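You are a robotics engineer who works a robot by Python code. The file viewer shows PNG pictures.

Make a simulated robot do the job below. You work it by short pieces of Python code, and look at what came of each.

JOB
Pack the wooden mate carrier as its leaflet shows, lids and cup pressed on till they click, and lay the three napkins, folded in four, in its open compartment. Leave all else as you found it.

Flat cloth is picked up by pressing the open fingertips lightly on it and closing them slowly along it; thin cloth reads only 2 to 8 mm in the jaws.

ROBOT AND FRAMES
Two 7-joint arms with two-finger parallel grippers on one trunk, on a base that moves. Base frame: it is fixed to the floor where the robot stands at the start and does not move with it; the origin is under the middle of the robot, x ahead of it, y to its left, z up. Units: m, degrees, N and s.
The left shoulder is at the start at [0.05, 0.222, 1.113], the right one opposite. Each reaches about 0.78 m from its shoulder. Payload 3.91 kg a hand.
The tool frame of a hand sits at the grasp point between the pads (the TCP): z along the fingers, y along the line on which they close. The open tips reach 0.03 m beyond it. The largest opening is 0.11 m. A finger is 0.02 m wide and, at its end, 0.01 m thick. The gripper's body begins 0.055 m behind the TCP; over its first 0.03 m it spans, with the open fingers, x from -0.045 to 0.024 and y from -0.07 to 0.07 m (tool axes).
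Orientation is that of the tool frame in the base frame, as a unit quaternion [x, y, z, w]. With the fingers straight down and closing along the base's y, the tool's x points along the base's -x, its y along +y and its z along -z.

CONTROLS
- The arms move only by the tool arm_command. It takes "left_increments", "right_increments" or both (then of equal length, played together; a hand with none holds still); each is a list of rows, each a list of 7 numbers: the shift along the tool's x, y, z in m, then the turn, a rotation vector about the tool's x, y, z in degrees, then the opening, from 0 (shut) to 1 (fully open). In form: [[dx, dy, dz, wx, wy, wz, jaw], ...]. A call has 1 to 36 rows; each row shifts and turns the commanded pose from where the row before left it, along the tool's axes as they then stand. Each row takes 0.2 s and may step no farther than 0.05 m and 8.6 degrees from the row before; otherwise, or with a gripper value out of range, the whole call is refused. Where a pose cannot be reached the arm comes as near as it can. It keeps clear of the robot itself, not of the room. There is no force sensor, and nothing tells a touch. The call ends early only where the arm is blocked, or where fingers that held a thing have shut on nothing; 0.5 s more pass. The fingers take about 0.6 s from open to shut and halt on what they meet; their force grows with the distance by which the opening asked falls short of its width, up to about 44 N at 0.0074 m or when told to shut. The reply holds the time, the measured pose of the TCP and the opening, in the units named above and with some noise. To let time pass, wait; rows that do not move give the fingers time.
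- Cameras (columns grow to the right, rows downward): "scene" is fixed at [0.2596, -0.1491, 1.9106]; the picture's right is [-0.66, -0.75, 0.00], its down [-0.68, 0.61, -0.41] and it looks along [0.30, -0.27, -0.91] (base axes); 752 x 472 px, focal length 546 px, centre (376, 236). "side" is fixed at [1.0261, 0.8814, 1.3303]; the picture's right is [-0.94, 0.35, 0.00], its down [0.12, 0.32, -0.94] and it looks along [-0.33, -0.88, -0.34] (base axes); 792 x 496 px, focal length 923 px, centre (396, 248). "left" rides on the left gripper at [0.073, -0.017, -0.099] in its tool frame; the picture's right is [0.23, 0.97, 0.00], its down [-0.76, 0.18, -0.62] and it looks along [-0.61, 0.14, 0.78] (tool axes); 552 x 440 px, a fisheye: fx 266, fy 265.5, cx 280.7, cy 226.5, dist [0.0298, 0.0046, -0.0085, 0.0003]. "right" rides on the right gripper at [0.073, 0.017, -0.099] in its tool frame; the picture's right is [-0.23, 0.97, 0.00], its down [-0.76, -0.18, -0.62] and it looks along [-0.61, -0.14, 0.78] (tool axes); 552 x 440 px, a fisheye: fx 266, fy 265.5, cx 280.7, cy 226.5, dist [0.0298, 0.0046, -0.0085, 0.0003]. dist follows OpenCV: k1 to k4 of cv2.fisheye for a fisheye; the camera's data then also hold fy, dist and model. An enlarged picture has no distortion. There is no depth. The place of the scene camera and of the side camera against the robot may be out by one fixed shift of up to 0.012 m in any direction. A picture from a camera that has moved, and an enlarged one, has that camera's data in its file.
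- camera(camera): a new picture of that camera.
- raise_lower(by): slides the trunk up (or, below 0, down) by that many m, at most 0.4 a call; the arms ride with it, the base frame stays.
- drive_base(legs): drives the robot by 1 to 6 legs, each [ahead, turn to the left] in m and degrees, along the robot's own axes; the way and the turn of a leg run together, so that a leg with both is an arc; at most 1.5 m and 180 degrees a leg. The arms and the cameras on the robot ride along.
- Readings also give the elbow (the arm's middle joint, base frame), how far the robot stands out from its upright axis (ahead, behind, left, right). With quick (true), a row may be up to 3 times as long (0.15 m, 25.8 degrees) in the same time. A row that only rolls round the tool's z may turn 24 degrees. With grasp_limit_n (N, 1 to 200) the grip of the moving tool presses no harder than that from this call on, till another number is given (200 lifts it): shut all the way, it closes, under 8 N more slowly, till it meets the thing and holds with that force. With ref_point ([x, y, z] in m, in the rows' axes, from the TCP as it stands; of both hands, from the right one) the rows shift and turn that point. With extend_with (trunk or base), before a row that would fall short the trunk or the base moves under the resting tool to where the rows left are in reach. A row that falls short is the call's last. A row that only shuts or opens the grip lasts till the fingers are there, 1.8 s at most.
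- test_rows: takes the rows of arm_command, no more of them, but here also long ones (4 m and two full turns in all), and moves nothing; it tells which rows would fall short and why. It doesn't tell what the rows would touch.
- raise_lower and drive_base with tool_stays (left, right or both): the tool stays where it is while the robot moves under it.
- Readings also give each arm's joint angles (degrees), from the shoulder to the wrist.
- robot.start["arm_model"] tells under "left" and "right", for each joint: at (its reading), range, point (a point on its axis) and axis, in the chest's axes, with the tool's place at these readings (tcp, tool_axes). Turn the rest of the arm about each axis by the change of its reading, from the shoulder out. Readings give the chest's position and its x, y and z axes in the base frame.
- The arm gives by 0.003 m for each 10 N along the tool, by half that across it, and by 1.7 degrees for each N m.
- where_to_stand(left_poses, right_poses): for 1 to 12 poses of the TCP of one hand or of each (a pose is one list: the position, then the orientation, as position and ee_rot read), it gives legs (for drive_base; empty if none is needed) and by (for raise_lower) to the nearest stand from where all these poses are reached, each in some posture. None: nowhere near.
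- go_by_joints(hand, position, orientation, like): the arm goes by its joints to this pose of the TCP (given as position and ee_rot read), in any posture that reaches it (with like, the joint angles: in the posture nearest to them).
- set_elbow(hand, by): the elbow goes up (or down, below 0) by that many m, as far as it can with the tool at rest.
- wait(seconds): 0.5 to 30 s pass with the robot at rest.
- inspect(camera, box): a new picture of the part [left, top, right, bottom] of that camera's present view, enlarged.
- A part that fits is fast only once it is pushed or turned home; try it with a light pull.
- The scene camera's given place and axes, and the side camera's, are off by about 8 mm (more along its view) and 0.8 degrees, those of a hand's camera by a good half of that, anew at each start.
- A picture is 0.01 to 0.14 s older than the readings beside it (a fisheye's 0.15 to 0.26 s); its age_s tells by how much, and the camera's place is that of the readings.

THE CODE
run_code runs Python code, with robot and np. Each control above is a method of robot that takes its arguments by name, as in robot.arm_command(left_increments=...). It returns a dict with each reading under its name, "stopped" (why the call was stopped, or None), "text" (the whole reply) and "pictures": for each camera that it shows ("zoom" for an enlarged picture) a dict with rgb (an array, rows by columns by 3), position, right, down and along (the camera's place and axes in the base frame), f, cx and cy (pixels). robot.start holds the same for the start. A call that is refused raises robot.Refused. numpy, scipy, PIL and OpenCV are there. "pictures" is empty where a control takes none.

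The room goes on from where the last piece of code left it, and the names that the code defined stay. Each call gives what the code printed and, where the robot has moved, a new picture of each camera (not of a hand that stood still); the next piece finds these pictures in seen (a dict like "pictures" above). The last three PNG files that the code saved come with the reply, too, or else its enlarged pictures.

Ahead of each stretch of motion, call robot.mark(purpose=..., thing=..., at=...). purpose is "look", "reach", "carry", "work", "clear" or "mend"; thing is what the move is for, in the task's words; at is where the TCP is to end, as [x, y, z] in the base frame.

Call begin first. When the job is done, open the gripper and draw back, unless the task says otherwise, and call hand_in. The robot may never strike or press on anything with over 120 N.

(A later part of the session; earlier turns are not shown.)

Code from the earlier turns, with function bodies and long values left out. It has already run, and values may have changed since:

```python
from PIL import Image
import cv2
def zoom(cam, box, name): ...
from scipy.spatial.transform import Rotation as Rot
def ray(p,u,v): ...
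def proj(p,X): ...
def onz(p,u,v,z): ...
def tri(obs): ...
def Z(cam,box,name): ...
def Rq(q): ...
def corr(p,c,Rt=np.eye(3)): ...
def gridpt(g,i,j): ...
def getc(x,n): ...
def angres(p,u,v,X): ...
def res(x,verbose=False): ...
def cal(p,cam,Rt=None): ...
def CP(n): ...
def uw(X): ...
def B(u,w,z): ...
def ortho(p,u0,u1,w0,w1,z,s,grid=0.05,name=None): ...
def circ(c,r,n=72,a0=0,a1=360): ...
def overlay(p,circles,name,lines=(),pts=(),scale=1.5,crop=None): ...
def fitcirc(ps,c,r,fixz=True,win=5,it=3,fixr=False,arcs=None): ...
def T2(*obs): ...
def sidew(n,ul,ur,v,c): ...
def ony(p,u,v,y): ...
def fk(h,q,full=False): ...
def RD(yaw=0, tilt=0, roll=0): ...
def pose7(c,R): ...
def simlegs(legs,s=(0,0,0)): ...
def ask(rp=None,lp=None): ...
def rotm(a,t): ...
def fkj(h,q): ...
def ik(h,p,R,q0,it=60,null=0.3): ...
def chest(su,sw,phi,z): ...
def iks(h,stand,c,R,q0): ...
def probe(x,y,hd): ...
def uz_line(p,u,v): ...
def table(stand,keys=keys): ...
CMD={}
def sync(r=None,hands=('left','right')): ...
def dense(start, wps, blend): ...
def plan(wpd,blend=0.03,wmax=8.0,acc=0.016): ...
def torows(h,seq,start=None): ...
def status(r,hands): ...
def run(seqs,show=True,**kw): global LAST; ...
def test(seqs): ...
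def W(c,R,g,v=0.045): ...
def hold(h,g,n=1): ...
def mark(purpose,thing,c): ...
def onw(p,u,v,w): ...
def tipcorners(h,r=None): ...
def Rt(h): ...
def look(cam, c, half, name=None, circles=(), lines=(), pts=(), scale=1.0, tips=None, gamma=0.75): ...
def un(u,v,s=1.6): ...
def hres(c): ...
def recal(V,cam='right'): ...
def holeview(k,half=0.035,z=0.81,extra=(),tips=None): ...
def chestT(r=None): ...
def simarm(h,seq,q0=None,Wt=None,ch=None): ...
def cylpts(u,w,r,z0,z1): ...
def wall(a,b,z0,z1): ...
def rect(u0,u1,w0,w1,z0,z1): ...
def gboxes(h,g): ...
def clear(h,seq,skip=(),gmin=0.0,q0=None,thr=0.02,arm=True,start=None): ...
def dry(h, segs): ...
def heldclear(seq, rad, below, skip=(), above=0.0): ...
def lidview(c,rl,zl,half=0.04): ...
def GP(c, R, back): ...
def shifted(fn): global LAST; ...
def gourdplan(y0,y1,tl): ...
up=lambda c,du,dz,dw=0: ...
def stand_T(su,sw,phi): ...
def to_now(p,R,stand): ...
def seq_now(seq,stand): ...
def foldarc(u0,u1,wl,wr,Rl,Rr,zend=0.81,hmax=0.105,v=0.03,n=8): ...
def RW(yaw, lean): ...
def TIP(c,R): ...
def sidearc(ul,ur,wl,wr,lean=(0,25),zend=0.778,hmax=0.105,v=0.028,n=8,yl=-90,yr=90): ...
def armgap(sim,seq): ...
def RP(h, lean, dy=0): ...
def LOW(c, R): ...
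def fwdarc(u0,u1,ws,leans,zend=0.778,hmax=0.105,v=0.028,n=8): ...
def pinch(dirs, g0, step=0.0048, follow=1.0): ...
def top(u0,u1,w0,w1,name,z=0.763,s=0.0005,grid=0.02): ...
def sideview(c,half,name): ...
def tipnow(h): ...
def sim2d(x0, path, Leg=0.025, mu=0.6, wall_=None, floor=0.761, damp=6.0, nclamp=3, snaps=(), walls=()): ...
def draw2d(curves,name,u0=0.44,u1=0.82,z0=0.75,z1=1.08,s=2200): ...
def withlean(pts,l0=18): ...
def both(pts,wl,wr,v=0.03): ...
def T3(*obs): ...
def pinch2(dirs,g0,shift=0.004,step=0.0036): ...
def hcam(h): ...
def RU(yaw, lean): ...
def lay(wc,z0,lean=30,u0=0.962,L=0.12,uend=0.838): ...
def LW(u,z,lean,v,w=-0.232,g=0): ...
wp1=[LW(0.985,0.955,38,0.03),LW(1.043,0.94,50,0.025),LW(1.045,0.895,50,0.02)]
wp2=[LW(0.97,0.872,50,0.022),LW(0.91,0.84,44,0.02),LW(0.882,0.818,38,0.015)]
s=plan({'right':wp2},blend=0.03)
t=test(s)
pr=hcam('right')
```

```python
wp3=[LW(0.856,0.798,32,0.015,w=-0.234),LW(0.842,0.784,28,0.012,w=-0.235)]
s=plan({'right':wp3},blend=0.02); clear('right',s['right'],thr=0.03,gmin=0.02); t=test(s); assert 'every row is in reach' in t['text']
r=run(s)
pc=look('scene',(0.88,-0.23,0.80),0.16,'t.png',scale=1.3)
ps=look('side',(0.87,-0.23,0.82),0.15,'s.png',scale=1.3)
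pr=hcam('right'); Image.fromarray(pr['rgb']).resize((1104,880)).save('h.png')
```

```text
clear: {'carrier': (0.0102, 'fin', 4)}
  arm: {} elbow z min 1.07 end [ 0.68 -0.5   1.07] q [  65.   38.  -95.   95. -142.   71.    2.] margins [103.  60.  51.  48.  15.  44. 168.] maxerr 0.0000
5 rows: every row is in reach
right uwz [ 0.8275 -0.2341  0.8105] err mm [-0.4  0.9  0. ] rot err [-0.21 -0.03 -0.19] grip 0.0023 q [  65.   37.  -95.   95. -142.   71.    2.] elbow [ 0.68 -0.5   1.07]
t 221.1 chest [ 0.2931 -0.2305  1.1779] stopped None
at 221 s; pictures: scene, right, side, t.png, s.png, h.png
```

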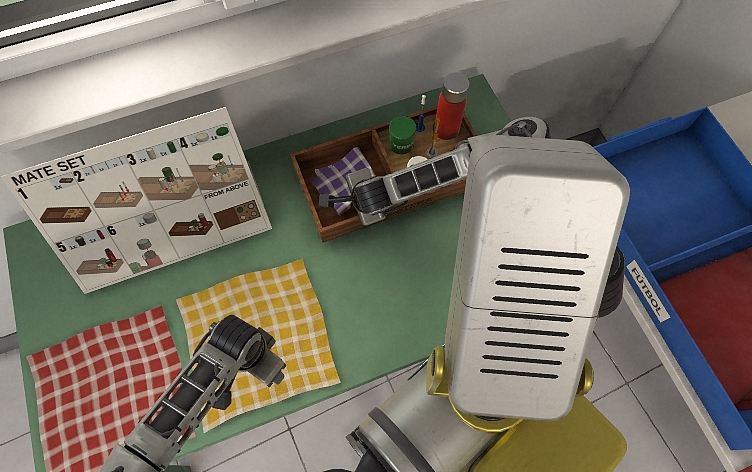

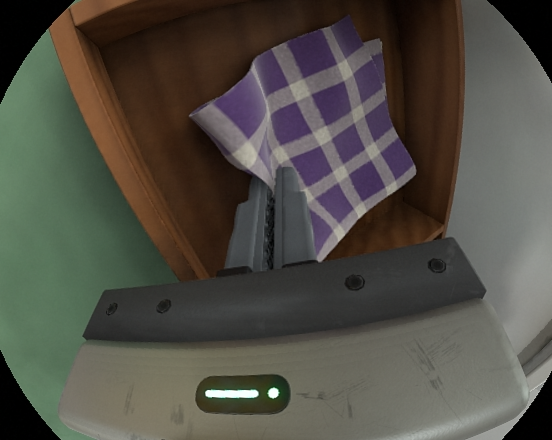

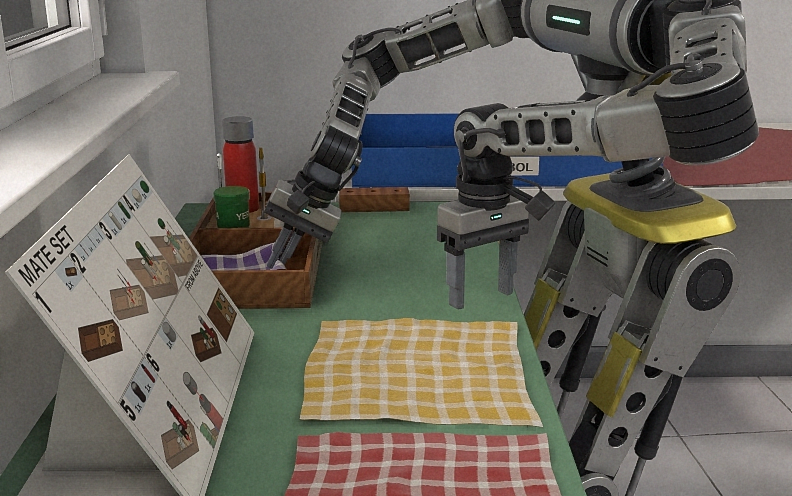

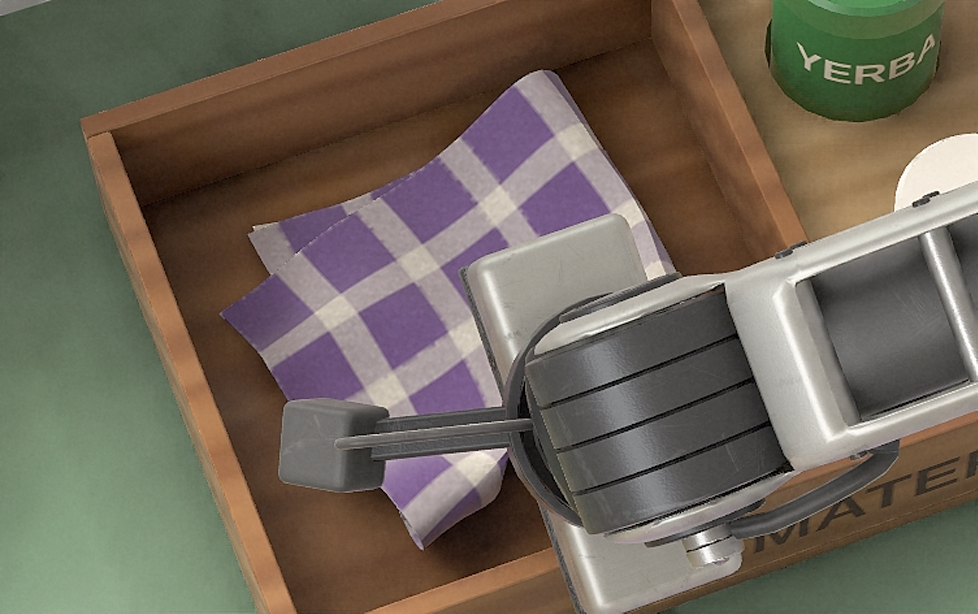

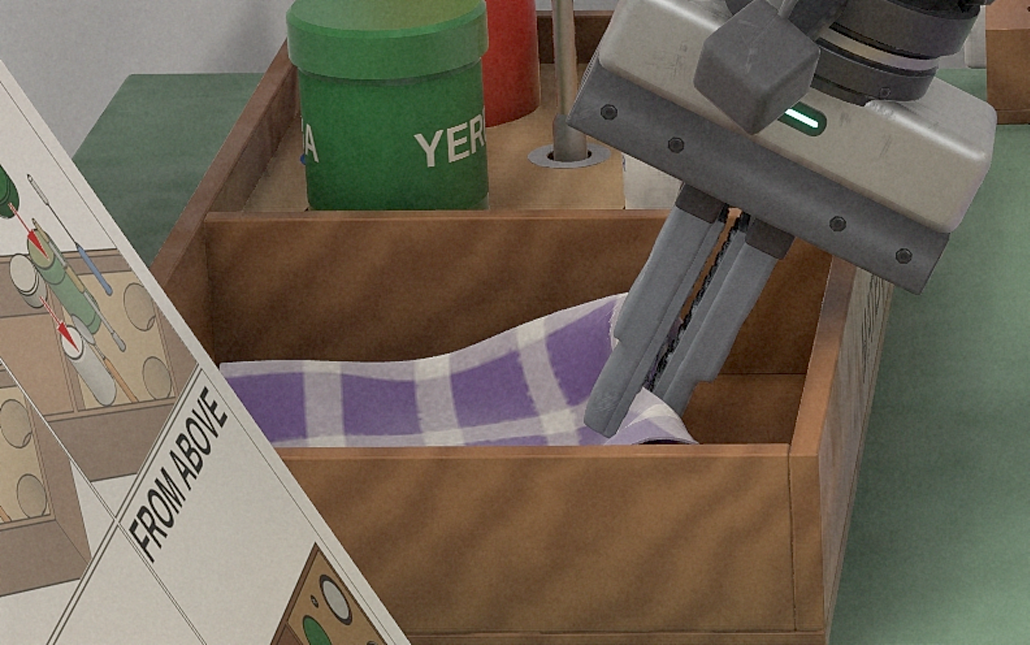

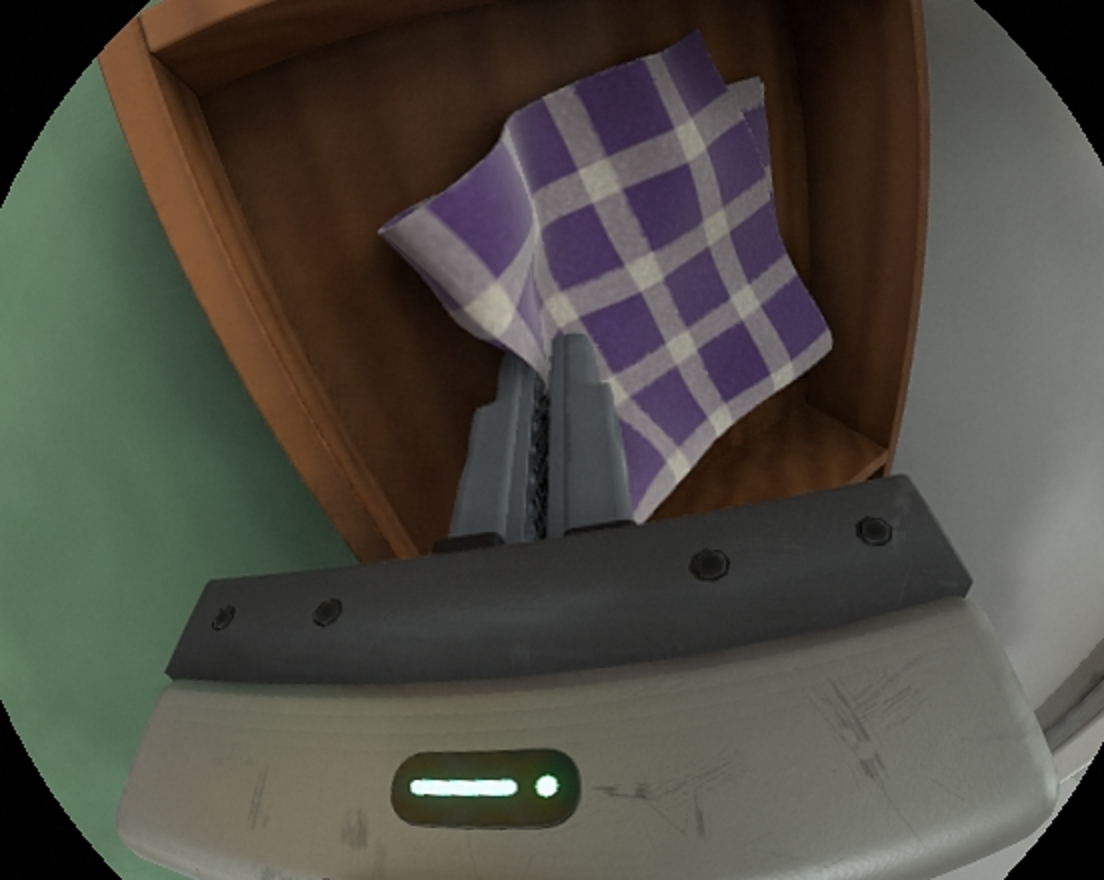

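```python
p,R,_=CMD['right']
mark('clear','purple napkin',tuple(uw(p-R[:,2]*0.09)))
r=run({'right':hold('right',0.02)},show=False)
Rn=RU(270,-20)
s=plan({'right':[(p-R[:,2]*0.045+np.array([0,0,0.005]),R,0.02/0.11,0.02),W(TIP((0.785,-0.205,0.885),Rn),Rn,0.035,0.035)]},blend=0.02)
clear('right',s['right'],thr=0.03); t=test(s); assert 'every row is in reach' in t['text']
r=run(s)
pc=look('scene',(0.88,-0.23,0.80),0.16,'t.png',scale=1.3)
ps=look('side',(0.87,-0.23,0.82),0.15,'s.png',scale=1.3)
top(0.44,0.80,-0.12,0.28,'y.png')
```

```text
clear: {'carrier': (0.0103, 'fin', 0)}
  arm: {} elbow z min 1.08 end [ 0.7  -0.49  1.11] q [  74.   37.  -88.  108. -124.   88.    2.] margins [ 96.  60.  52.  36.  23.  27. 169.] maxerr 0.0000
7 rows: every row is in reach
right uwz [ 0.774  -0.205   0.9133] err mm [-0.7  0.   0.1] rot err [-0.03 -0.01 -0.03] grip 0.0359 q [  75.   37.  -89.  108. -124.   88.    3.] elbow [ 0.7  -0.49  1.11]
t 228.4 chest [ 0.2931 -0.2306  1.1764] stopped None
at 228 s; pictures: scene, right, side, t.png, s.png, y.png
```

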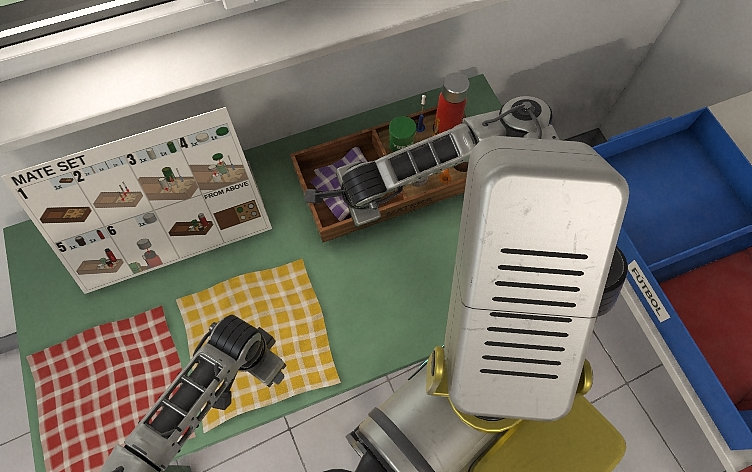

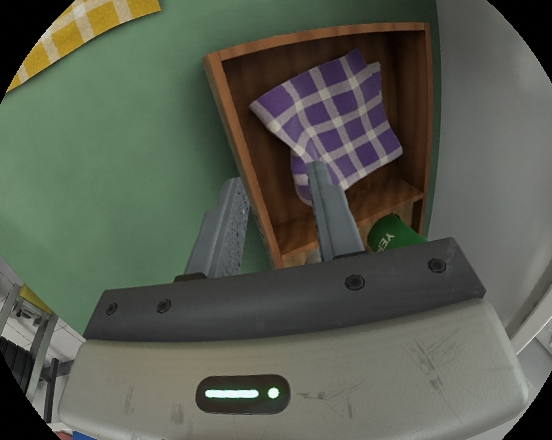

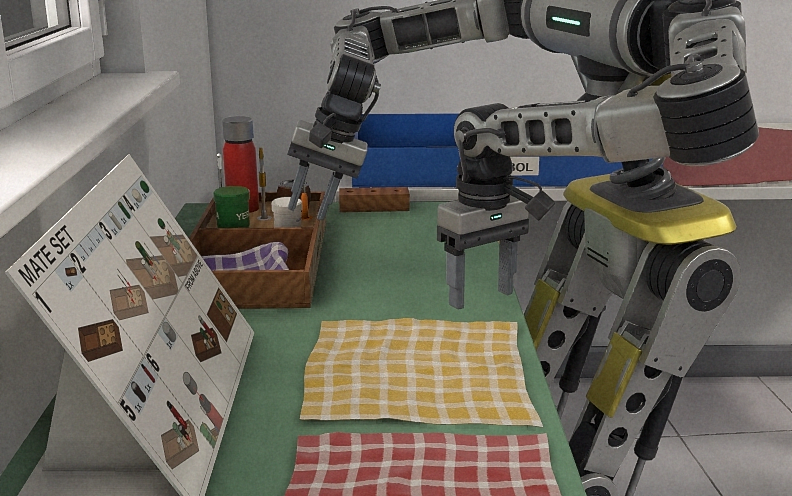

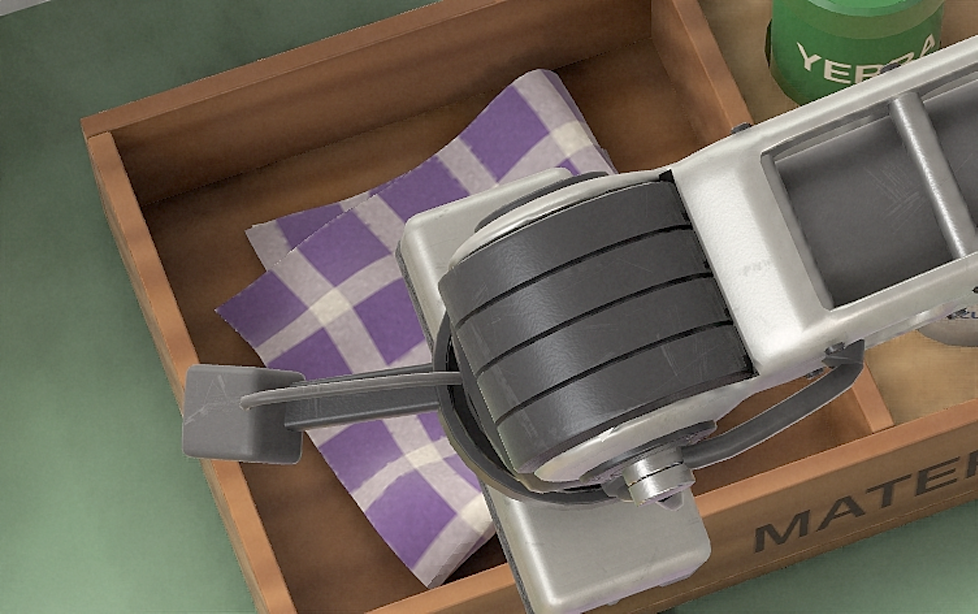

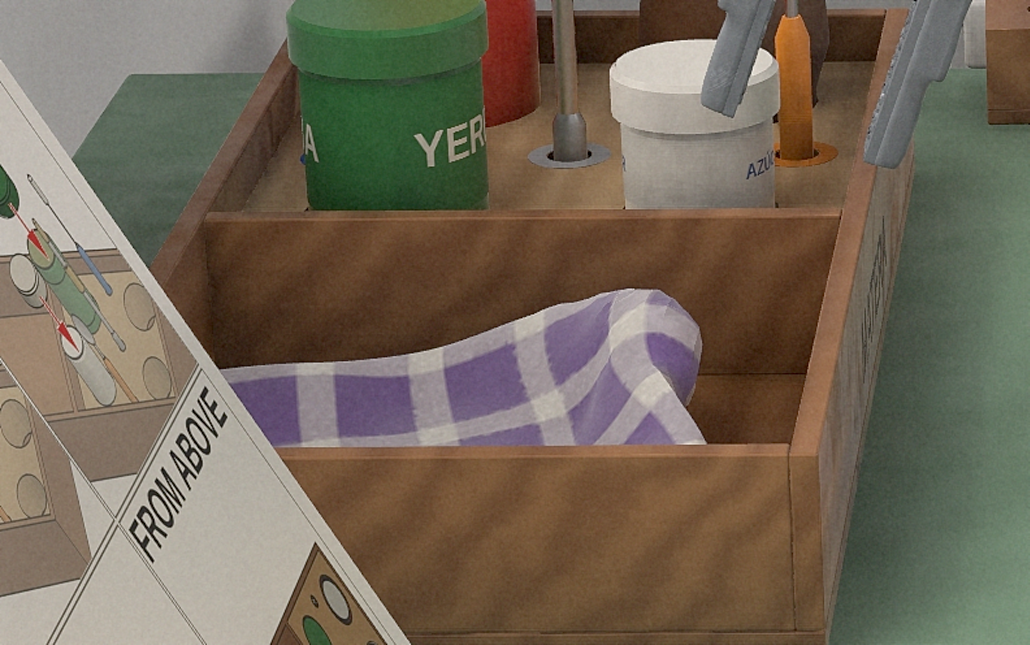

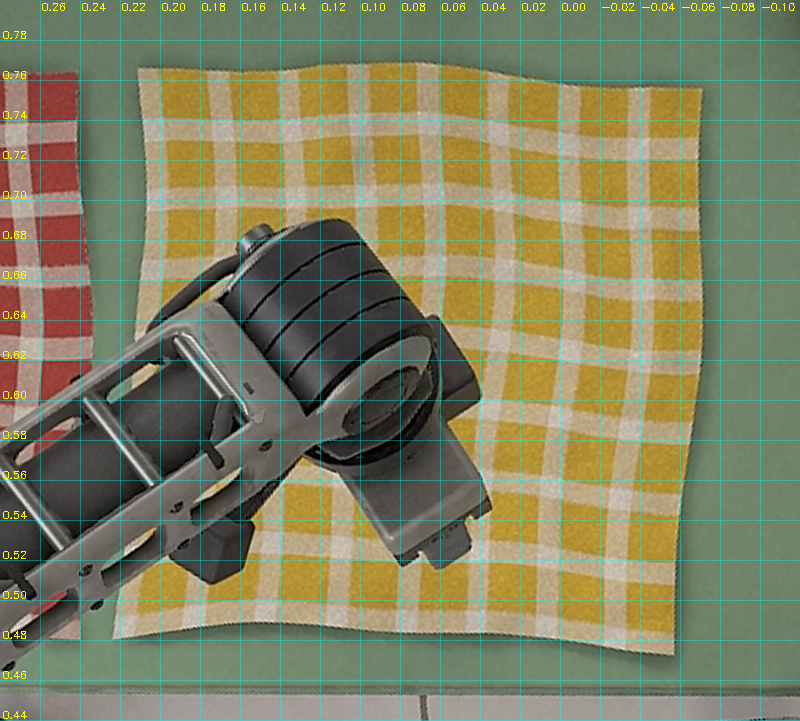

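```python
def two(u,w,z,lean,g,v,yaw=-90,sp=0.19):
    R=Rot.from_euler('z',yaw+90,degrees=True).as_matrix()@RU(-90,-lean)
    a=np.radians(yaw+90); d=np.array([-np.sin(a),np.cos(a),0])*sp/2; c=np.array([u,w,z])
    return {'left':W(TIP(c+d,R),R,g,v),'right':W(TIP(c-d,R),R,g,v)}
def tw(lst): return {h:[x[h] for x in lst] for h in ('left','right')}
def dry2(segs):
    sv={h:CMD[h] for h in CMD}; q={h:None for h in CMD}; out={'left':[],'right':[]}
    for n,wp,bl in segs:
        s=plan(wp,blend=bl); print(n,len(s['left']))
        sim={h:simarm(h,s[h],q[h]) for h in s}; print('  gap %.3f'%armgap(sim,s))
        for h in s: q[h]=clear(h,s[h],(),0,q[h]); out[h]+=s[h]; CMD[h]=list(s[h][-1])
    for h in sv: CMD[h]=sv[h]
    return out
yc=(0.6222,0.0725); yy=-92.6
app=tw([two(*yc,0.80,0,0.07,0.04,yy),two(*yc,0.771,0,0.07,0.02,yy),two(*yc,0.7573,0,0.07,0.005,yy)])
Rm=RU(269,-8)
app['right'].insert(0,W(TIP((0.70,-0.11,0.87),Rm),Rm,0.055,0.045)); app['left'].insert(0,W((0.60,0.15,0.875),RD(-80),0.07,0.045))
lift=tw([two(0.635,0.07,0.87,6,0,0.025,-92),two(0.70,0.04,0.915,20,0,0.03),two(0.77,0.02,0.905,30,0,0.025)])
drag=tw([two(0.735,0.02,0.875,30,0,0.02),two(0.675,0.02,0.848,30,0,0.02),two(0.62,0.02,0.808,30,0,0.02),two(0.585,0.02,0.773,30,0,0.012)])
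o=dry2([('app',app,0.03),('lift',lift,0.04),('drag',drag,0.03)])
test(o)
```

```text
app 13
  gap 0.190
  clear: {}
  arm: {} elbow z min 1.11 end [0.39 0.26 1.11] q [  72.   48. -103.   89.   78.  -64.  -67.] margins [ 90.  71.  44.  20.  84.  37. 105.] maxerr 0.0000
  clear: {}
  arm: {} elbow z min 1.03 end [ 0.65 -0.3   1.03] q [  60.   -2.  -92.   74. -118.   82.   12.] margins [ 95.  21.  55.  36.  41.  23. 158.] maxerr 0.0000
lift 12
  gap 0.190
  clear: {}
  arm: {} elbow z min 1.11 end [0.41 0.25 1.14] q [ 82.  44. -94.  96.  64. -57. -50.] margins [ 85.  67.  45.  40.  84.  44. 105.] maxerr 0.0000
  clear: {}
  arm: {} elbow z min 1.03 end [ 0.7  -0.36  1.12] q [  80.   11.  -93.   93. -130.   92.   13.] margins [ 90.  21.  54.  50.  34.  18. 154.] maxerr 0.0000
drag 15
  gap 0.190
  clear: {}
  arm: {} elbow z min 1.10 end [0.29 0.28 1.1 ] q [  60.   66. -103.  121.   25.  -46.  -27.] margins [ 89.  68.  44.  23. 101.  59. 123.] maxerr 0.0000
  clear: {}
  arm: {} elbow z min 1.03 end [ 0.64 -0.3   1.03] q [  61.   -4. -109.   99. -145.   99.   40.] margins [ 91.  19.  38.  42.  19.  16. 132.] maxerr 0.0000
40 rows: every row is in reach
at 228 s; pictures: scene, side
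```

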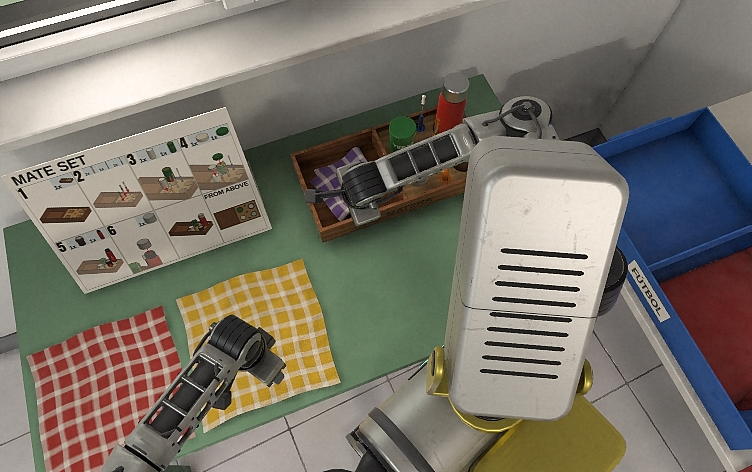

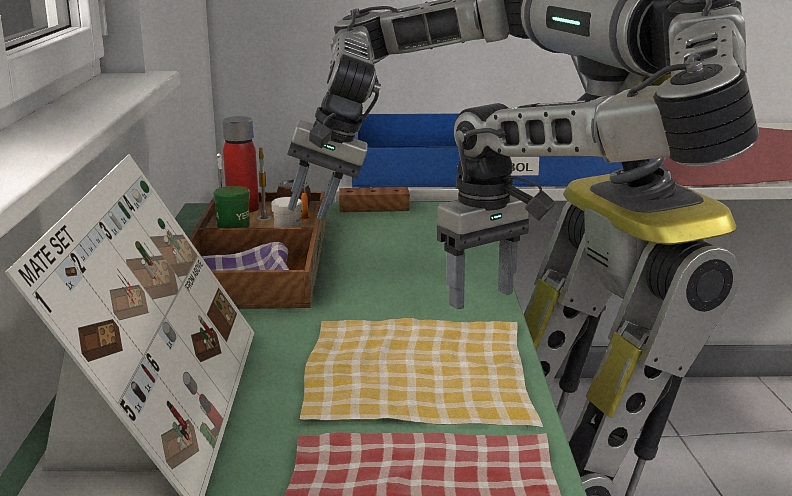

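```python
s=plan(app,blend=0.03)
mark('reach','yellow napkin',tuple(uw(s['right'][-1][0])))
r=run(s)
pl=hcam('left'); pr=hcam('right')
Image.fromarray(np.hstack([pl['rgb'],pr['rgb']])).resize((1656,660)).save('h.png')
top(0.76,1.0,-0.36,-0.10,'t.png',z=0.78,s=0.0003)
sideview((0.62,0.07,0.79),0.2,'s.png')
```

```text
left uwz [0.627  0.1667 0.7916] err mm [ 0.5 -0.7  4.3] rot err [ 0.16  0.02 -0.07] grip 0.0697 q [  73.   48. -103.   89.   78.  -65.  -67.] elbow [0.39 0.26 1.11]
right uwz [ 0.6166 -0.022   0.791 ] err mm [-1.3  0.4  3.7] rot err [ 0.16  0.02 -0.07] grip 0.0699 q [  61.   -2.  -92.   75. -118.   82.   12.] elbow [ 0.65 -0.3   1.03]
t 231.3 chest [ 0.2923 -0.2314  1.1768] stopped None
at 231 s; pictures: scene, right, left, side, h.png, t.png, s.png
```

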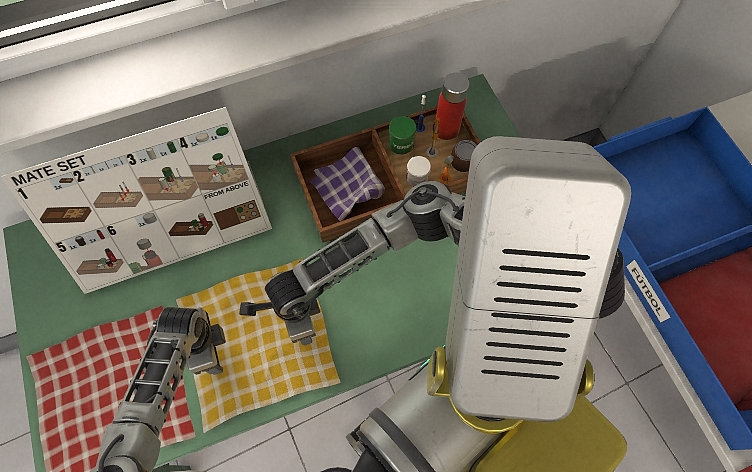

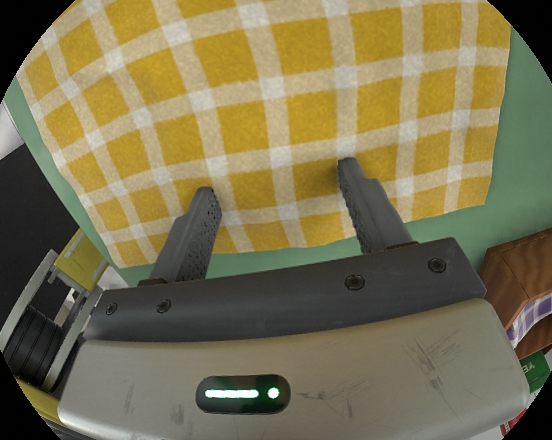

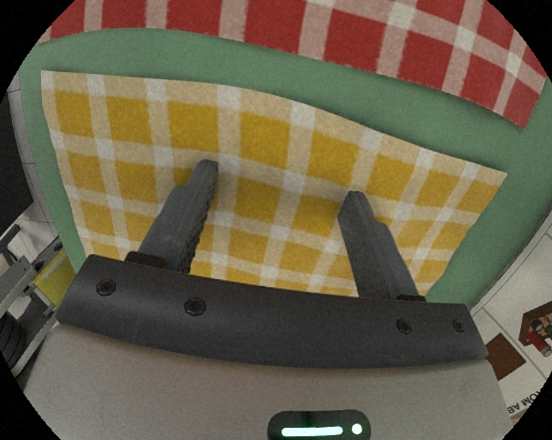

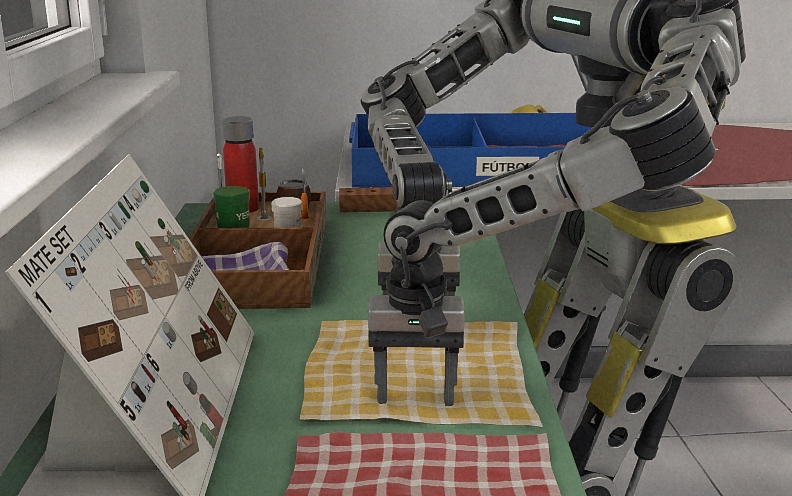

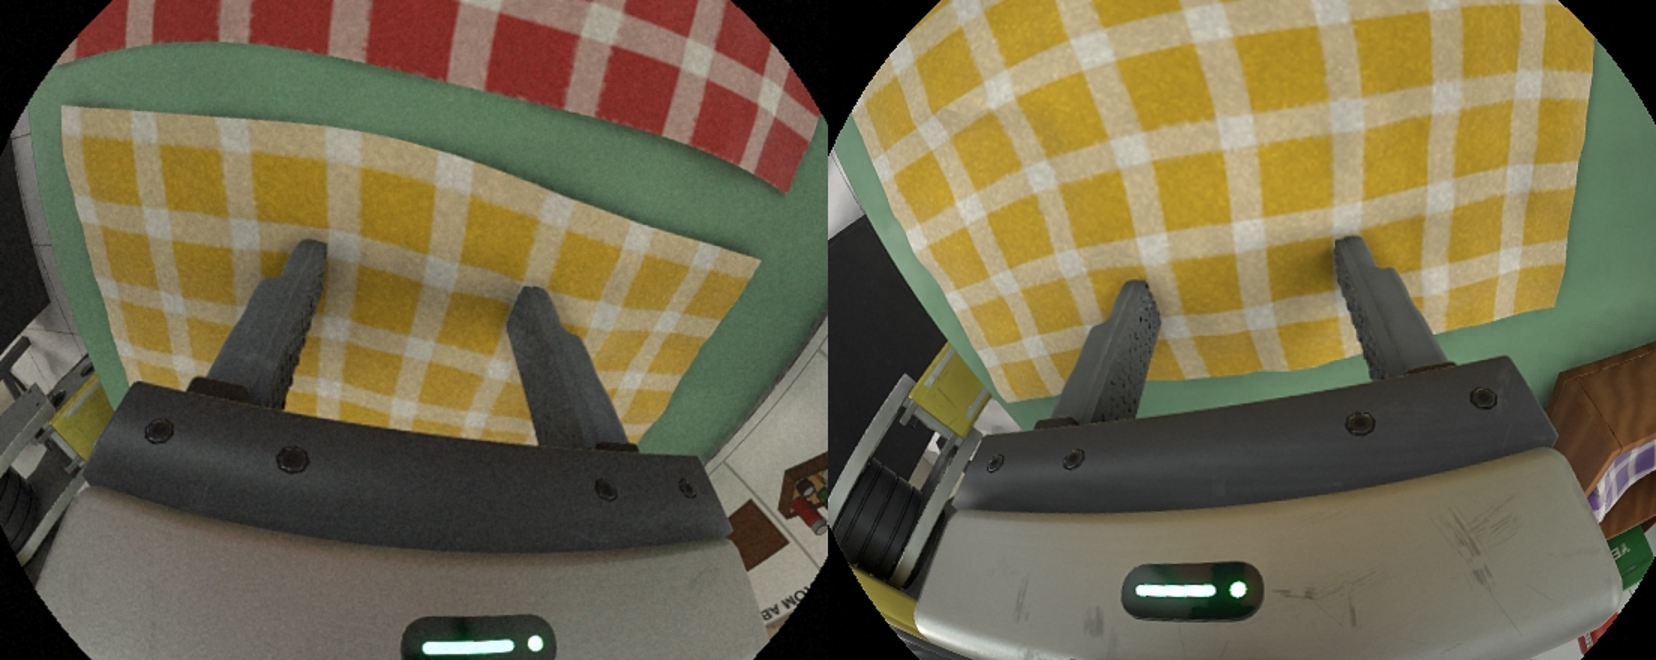

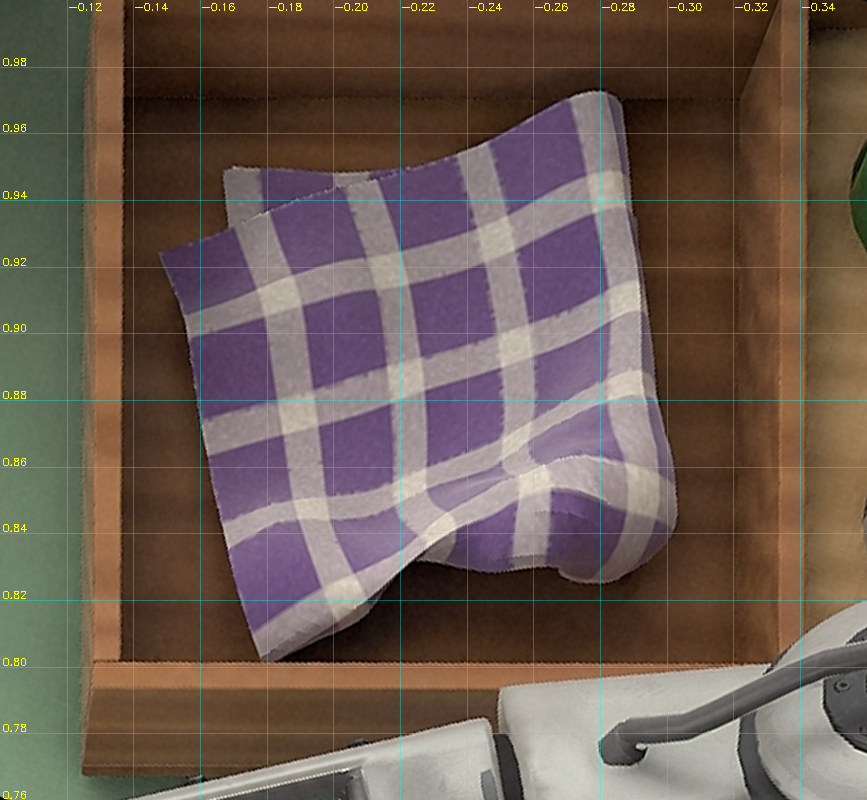

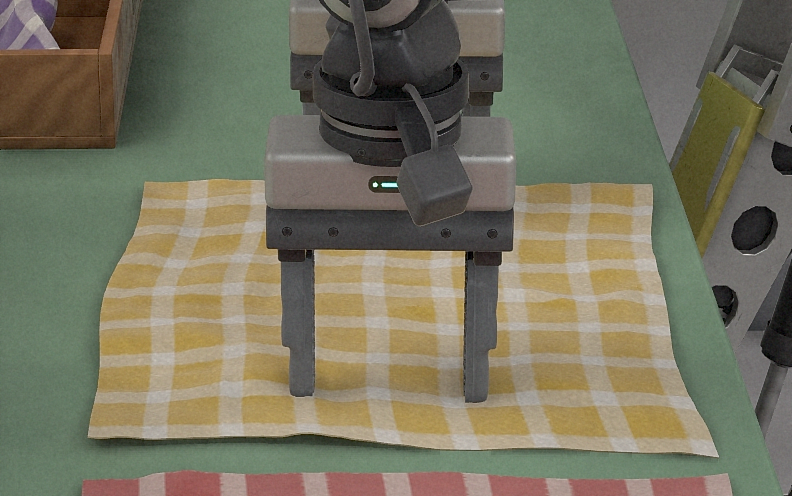

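```python
mark('work','yellow napkin',tuple(uw(CMD['right'][0])))
s={h:[(CMD[h][0],CMD[h][1],g/0.11) for g in (0.063,0.055,0.046,0.037,0.028,0.02,0.0125,0)] for h in ('left','right')}
r=run(s)
pl=hcam('left'); pr=hcam('right')
Image.fromarray(np.hstack([pl['rgb'],pr['rgb']])).resize((1656,660)).save('h.png')
top(0.44,0.80,-0.12,0.28,'t.png')
sideview((0.62,0.07,0.79),0.2,'s.png')
```

```text
left uwz [0.627  0.1664 0.7917] err mm [ 0.5 -1.1  4.4] rot err [-0.02 -0.41 -0.23] grip 0.0022 q [  73.   48. -103.   89.   78.  -64.  -67.] elbow [0.38 0.26 1.11]
right uwz [ 0.6166 -0.0218  0.791 ] err mm [-1.3  0.6  3.7] rot err [0.23 0.12 0.34] grip 0.0023 q [  61.   -2.  -92.   75. -118.   82.   12.] elbow [ 0.65 -0.3   1.03]
t 239.2 chest [ 0.2922 -0.2312  1.1764] stopped None
at 239 s; pictures: scene, right, left, side, h.png, t.png, s.png
```

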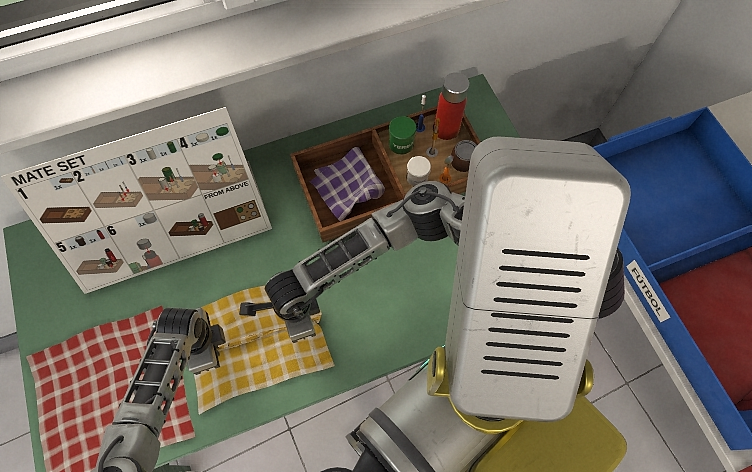

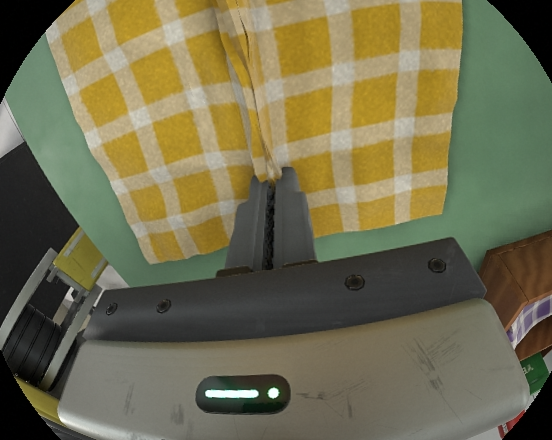

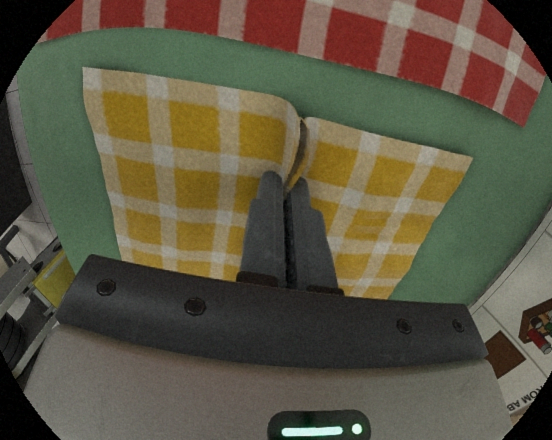

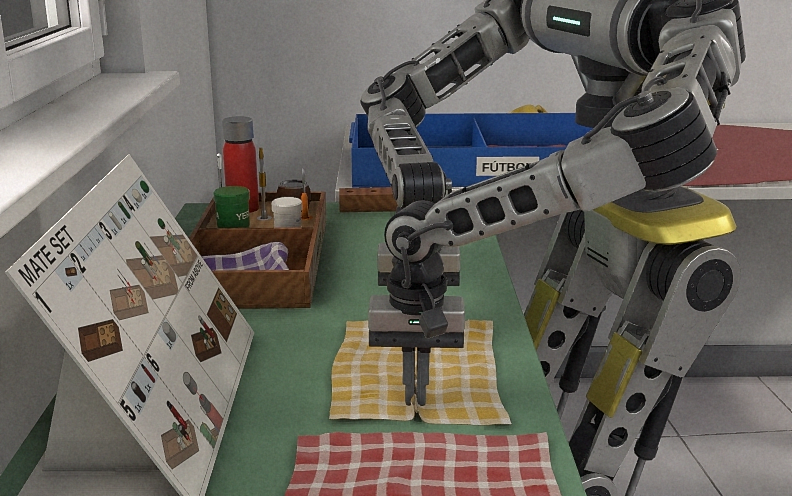

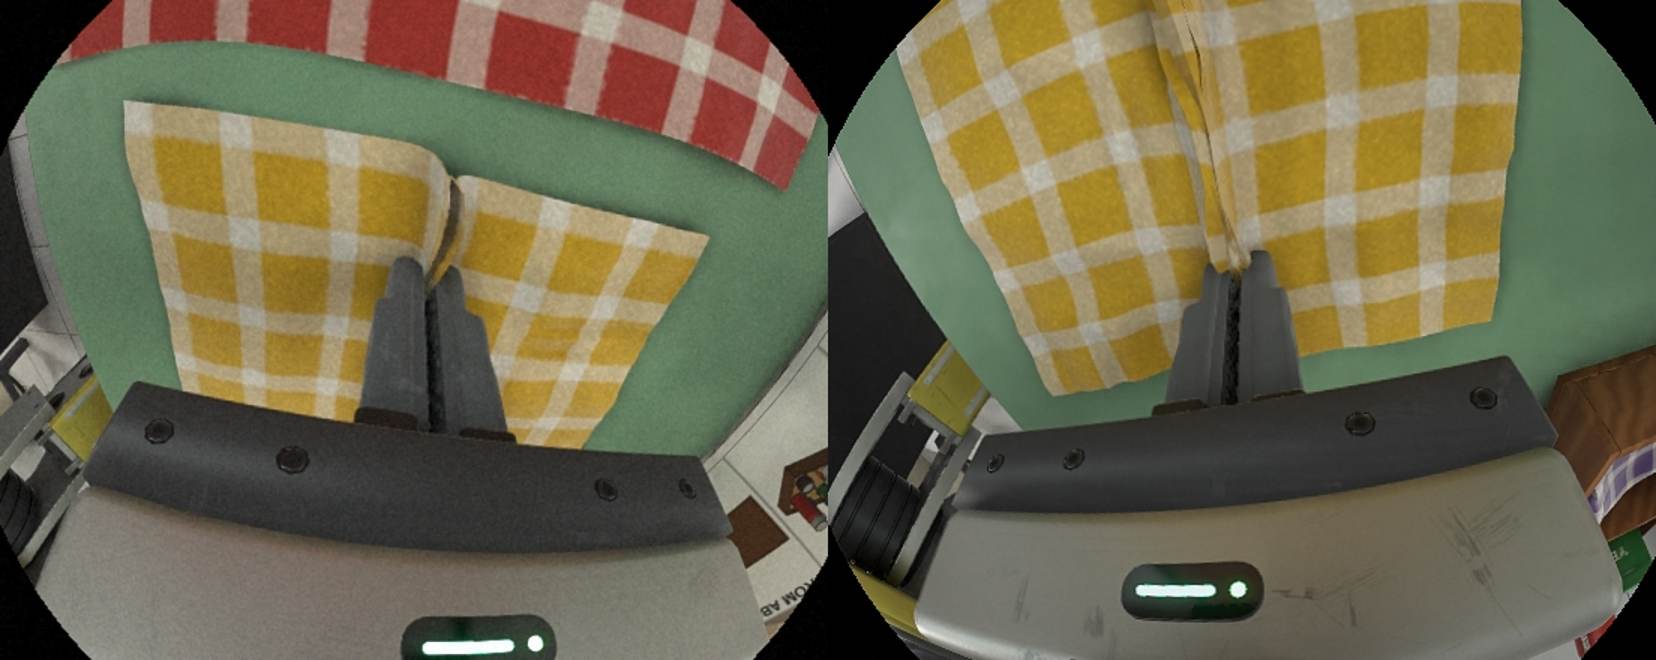

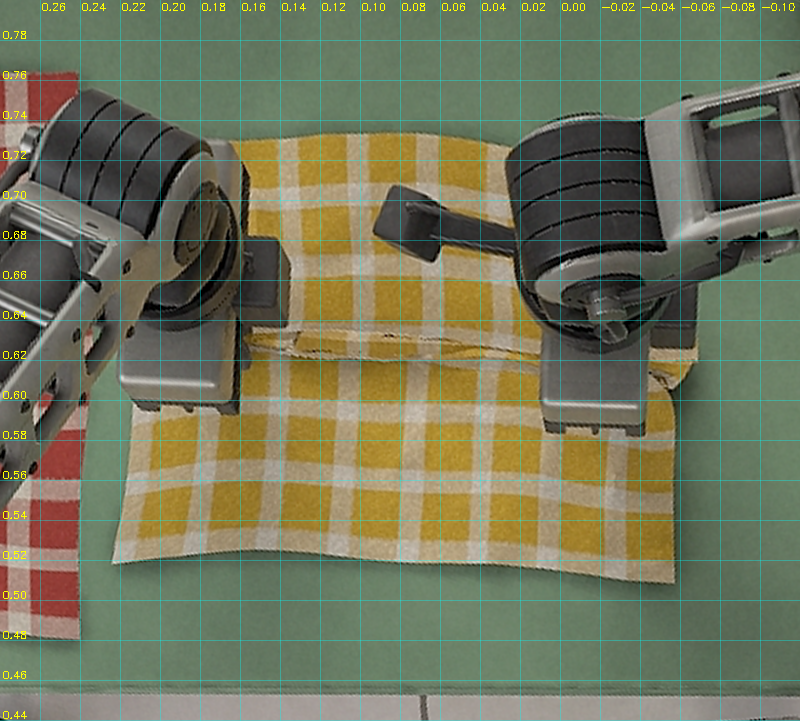

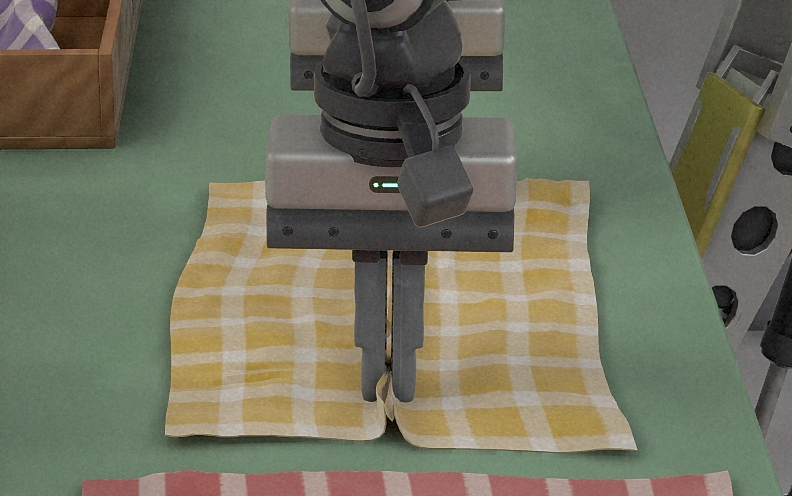

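```python
look('side',(0.627,0.21,0.772),0.06,'s.png',scale=1.3)
look('scene',(0.62,0.07,0.775),0.13,'t.png',scale=1.3)
look('right',(0.62,0.03,0.775),0.07,'h.png',scale=1.5)
```

```text
at 239 s; pictures: s.png, t.png, h.png
```

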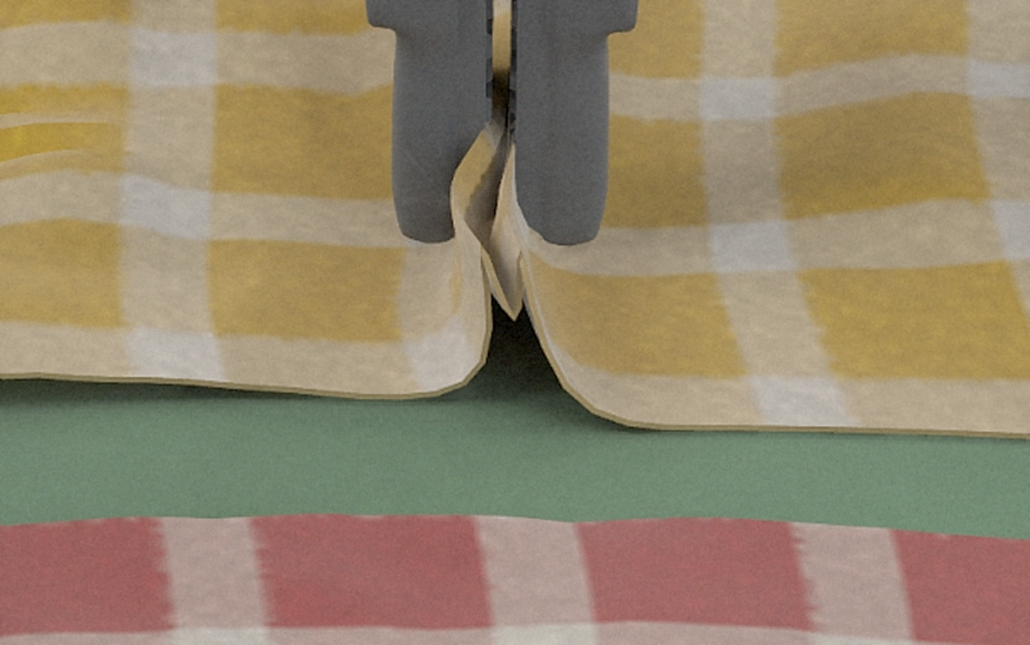

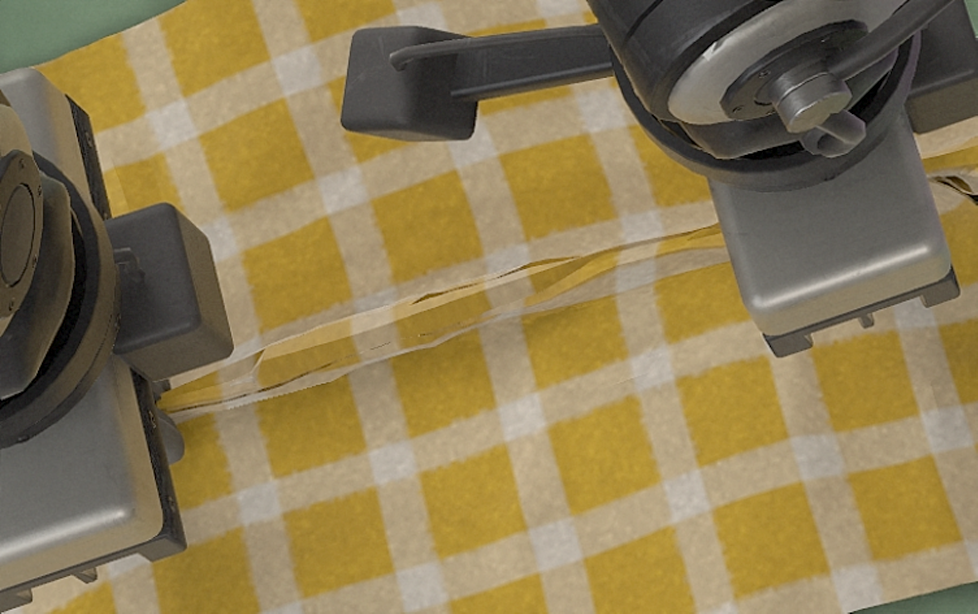

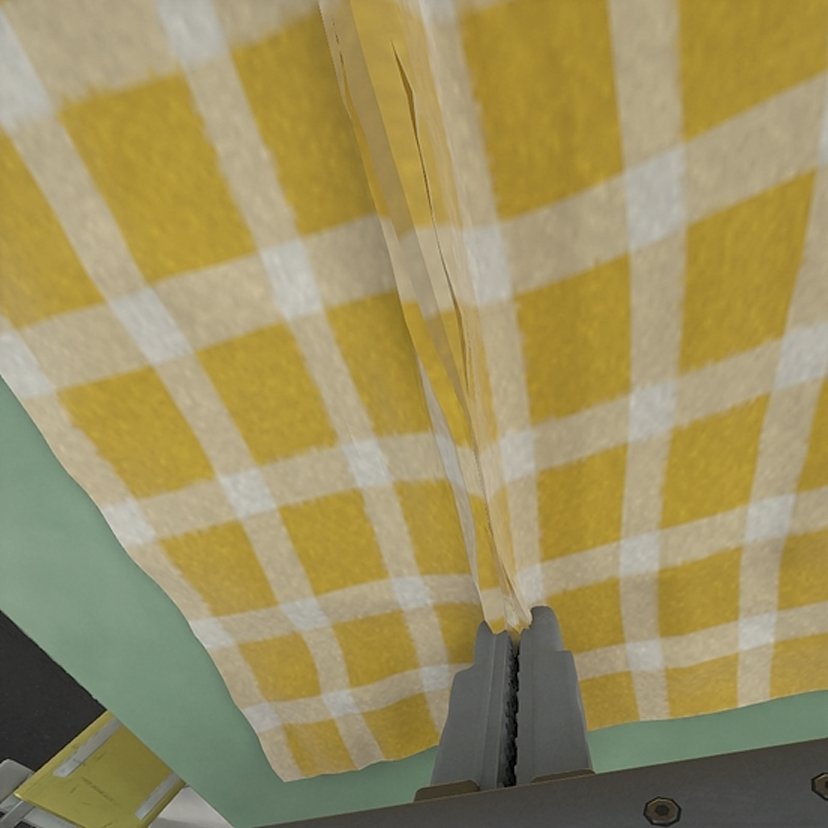

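```python
lift=tw([two(0.630,0.07,0.865,5,0,0.022,-92.4),two(0.69,0.045,0.895,18,0,0.028,-91),two(0.77,0.02,0.885,30,0,0.025)])
s=plan(lift,blend=0.035); t=test(s); assert 'every row is in reach' in t['text']
mark('work','yellow napkin',tuple(uw(s['right'][-1][0])))
r=run(s)
pl=hcam('left'); pr=hcam('right')
Image.fromarray(np.hstack([pl['rgb'],pr['rgb']])).resize((1656,660)).save('h.png')
ps=look('side',(0.75,0.07,0.83),0.2,'s.png',scale=1.3)
```

```text
12 rows: every row is in reach
left uwz [0.7547 0.1138 0.9115] err mm [-0.3 -1.2  0.5] rot err [ 0.24  0.19 -0.06] grip 0.0021 q [ 80.  43. -96.  95.  62. -54. -49.] elbow [0.41 0.25 1.14]
right uwz [ 0.7547 -0.0747  0.9111] err mm [-0.3  0.3  0.1] rot err [-0.35  0.09  0.28] grip 0.0023 q [  79.   10.  -96.   92. -130.   90.   14.] elbow [ 0.7  -0.36  1.12]
t 242.1 chest [ 0.2931 -0.2306  1.1767] stopped None
at 243 s; pictures: scene, right, left, side, h.png, s.png
```

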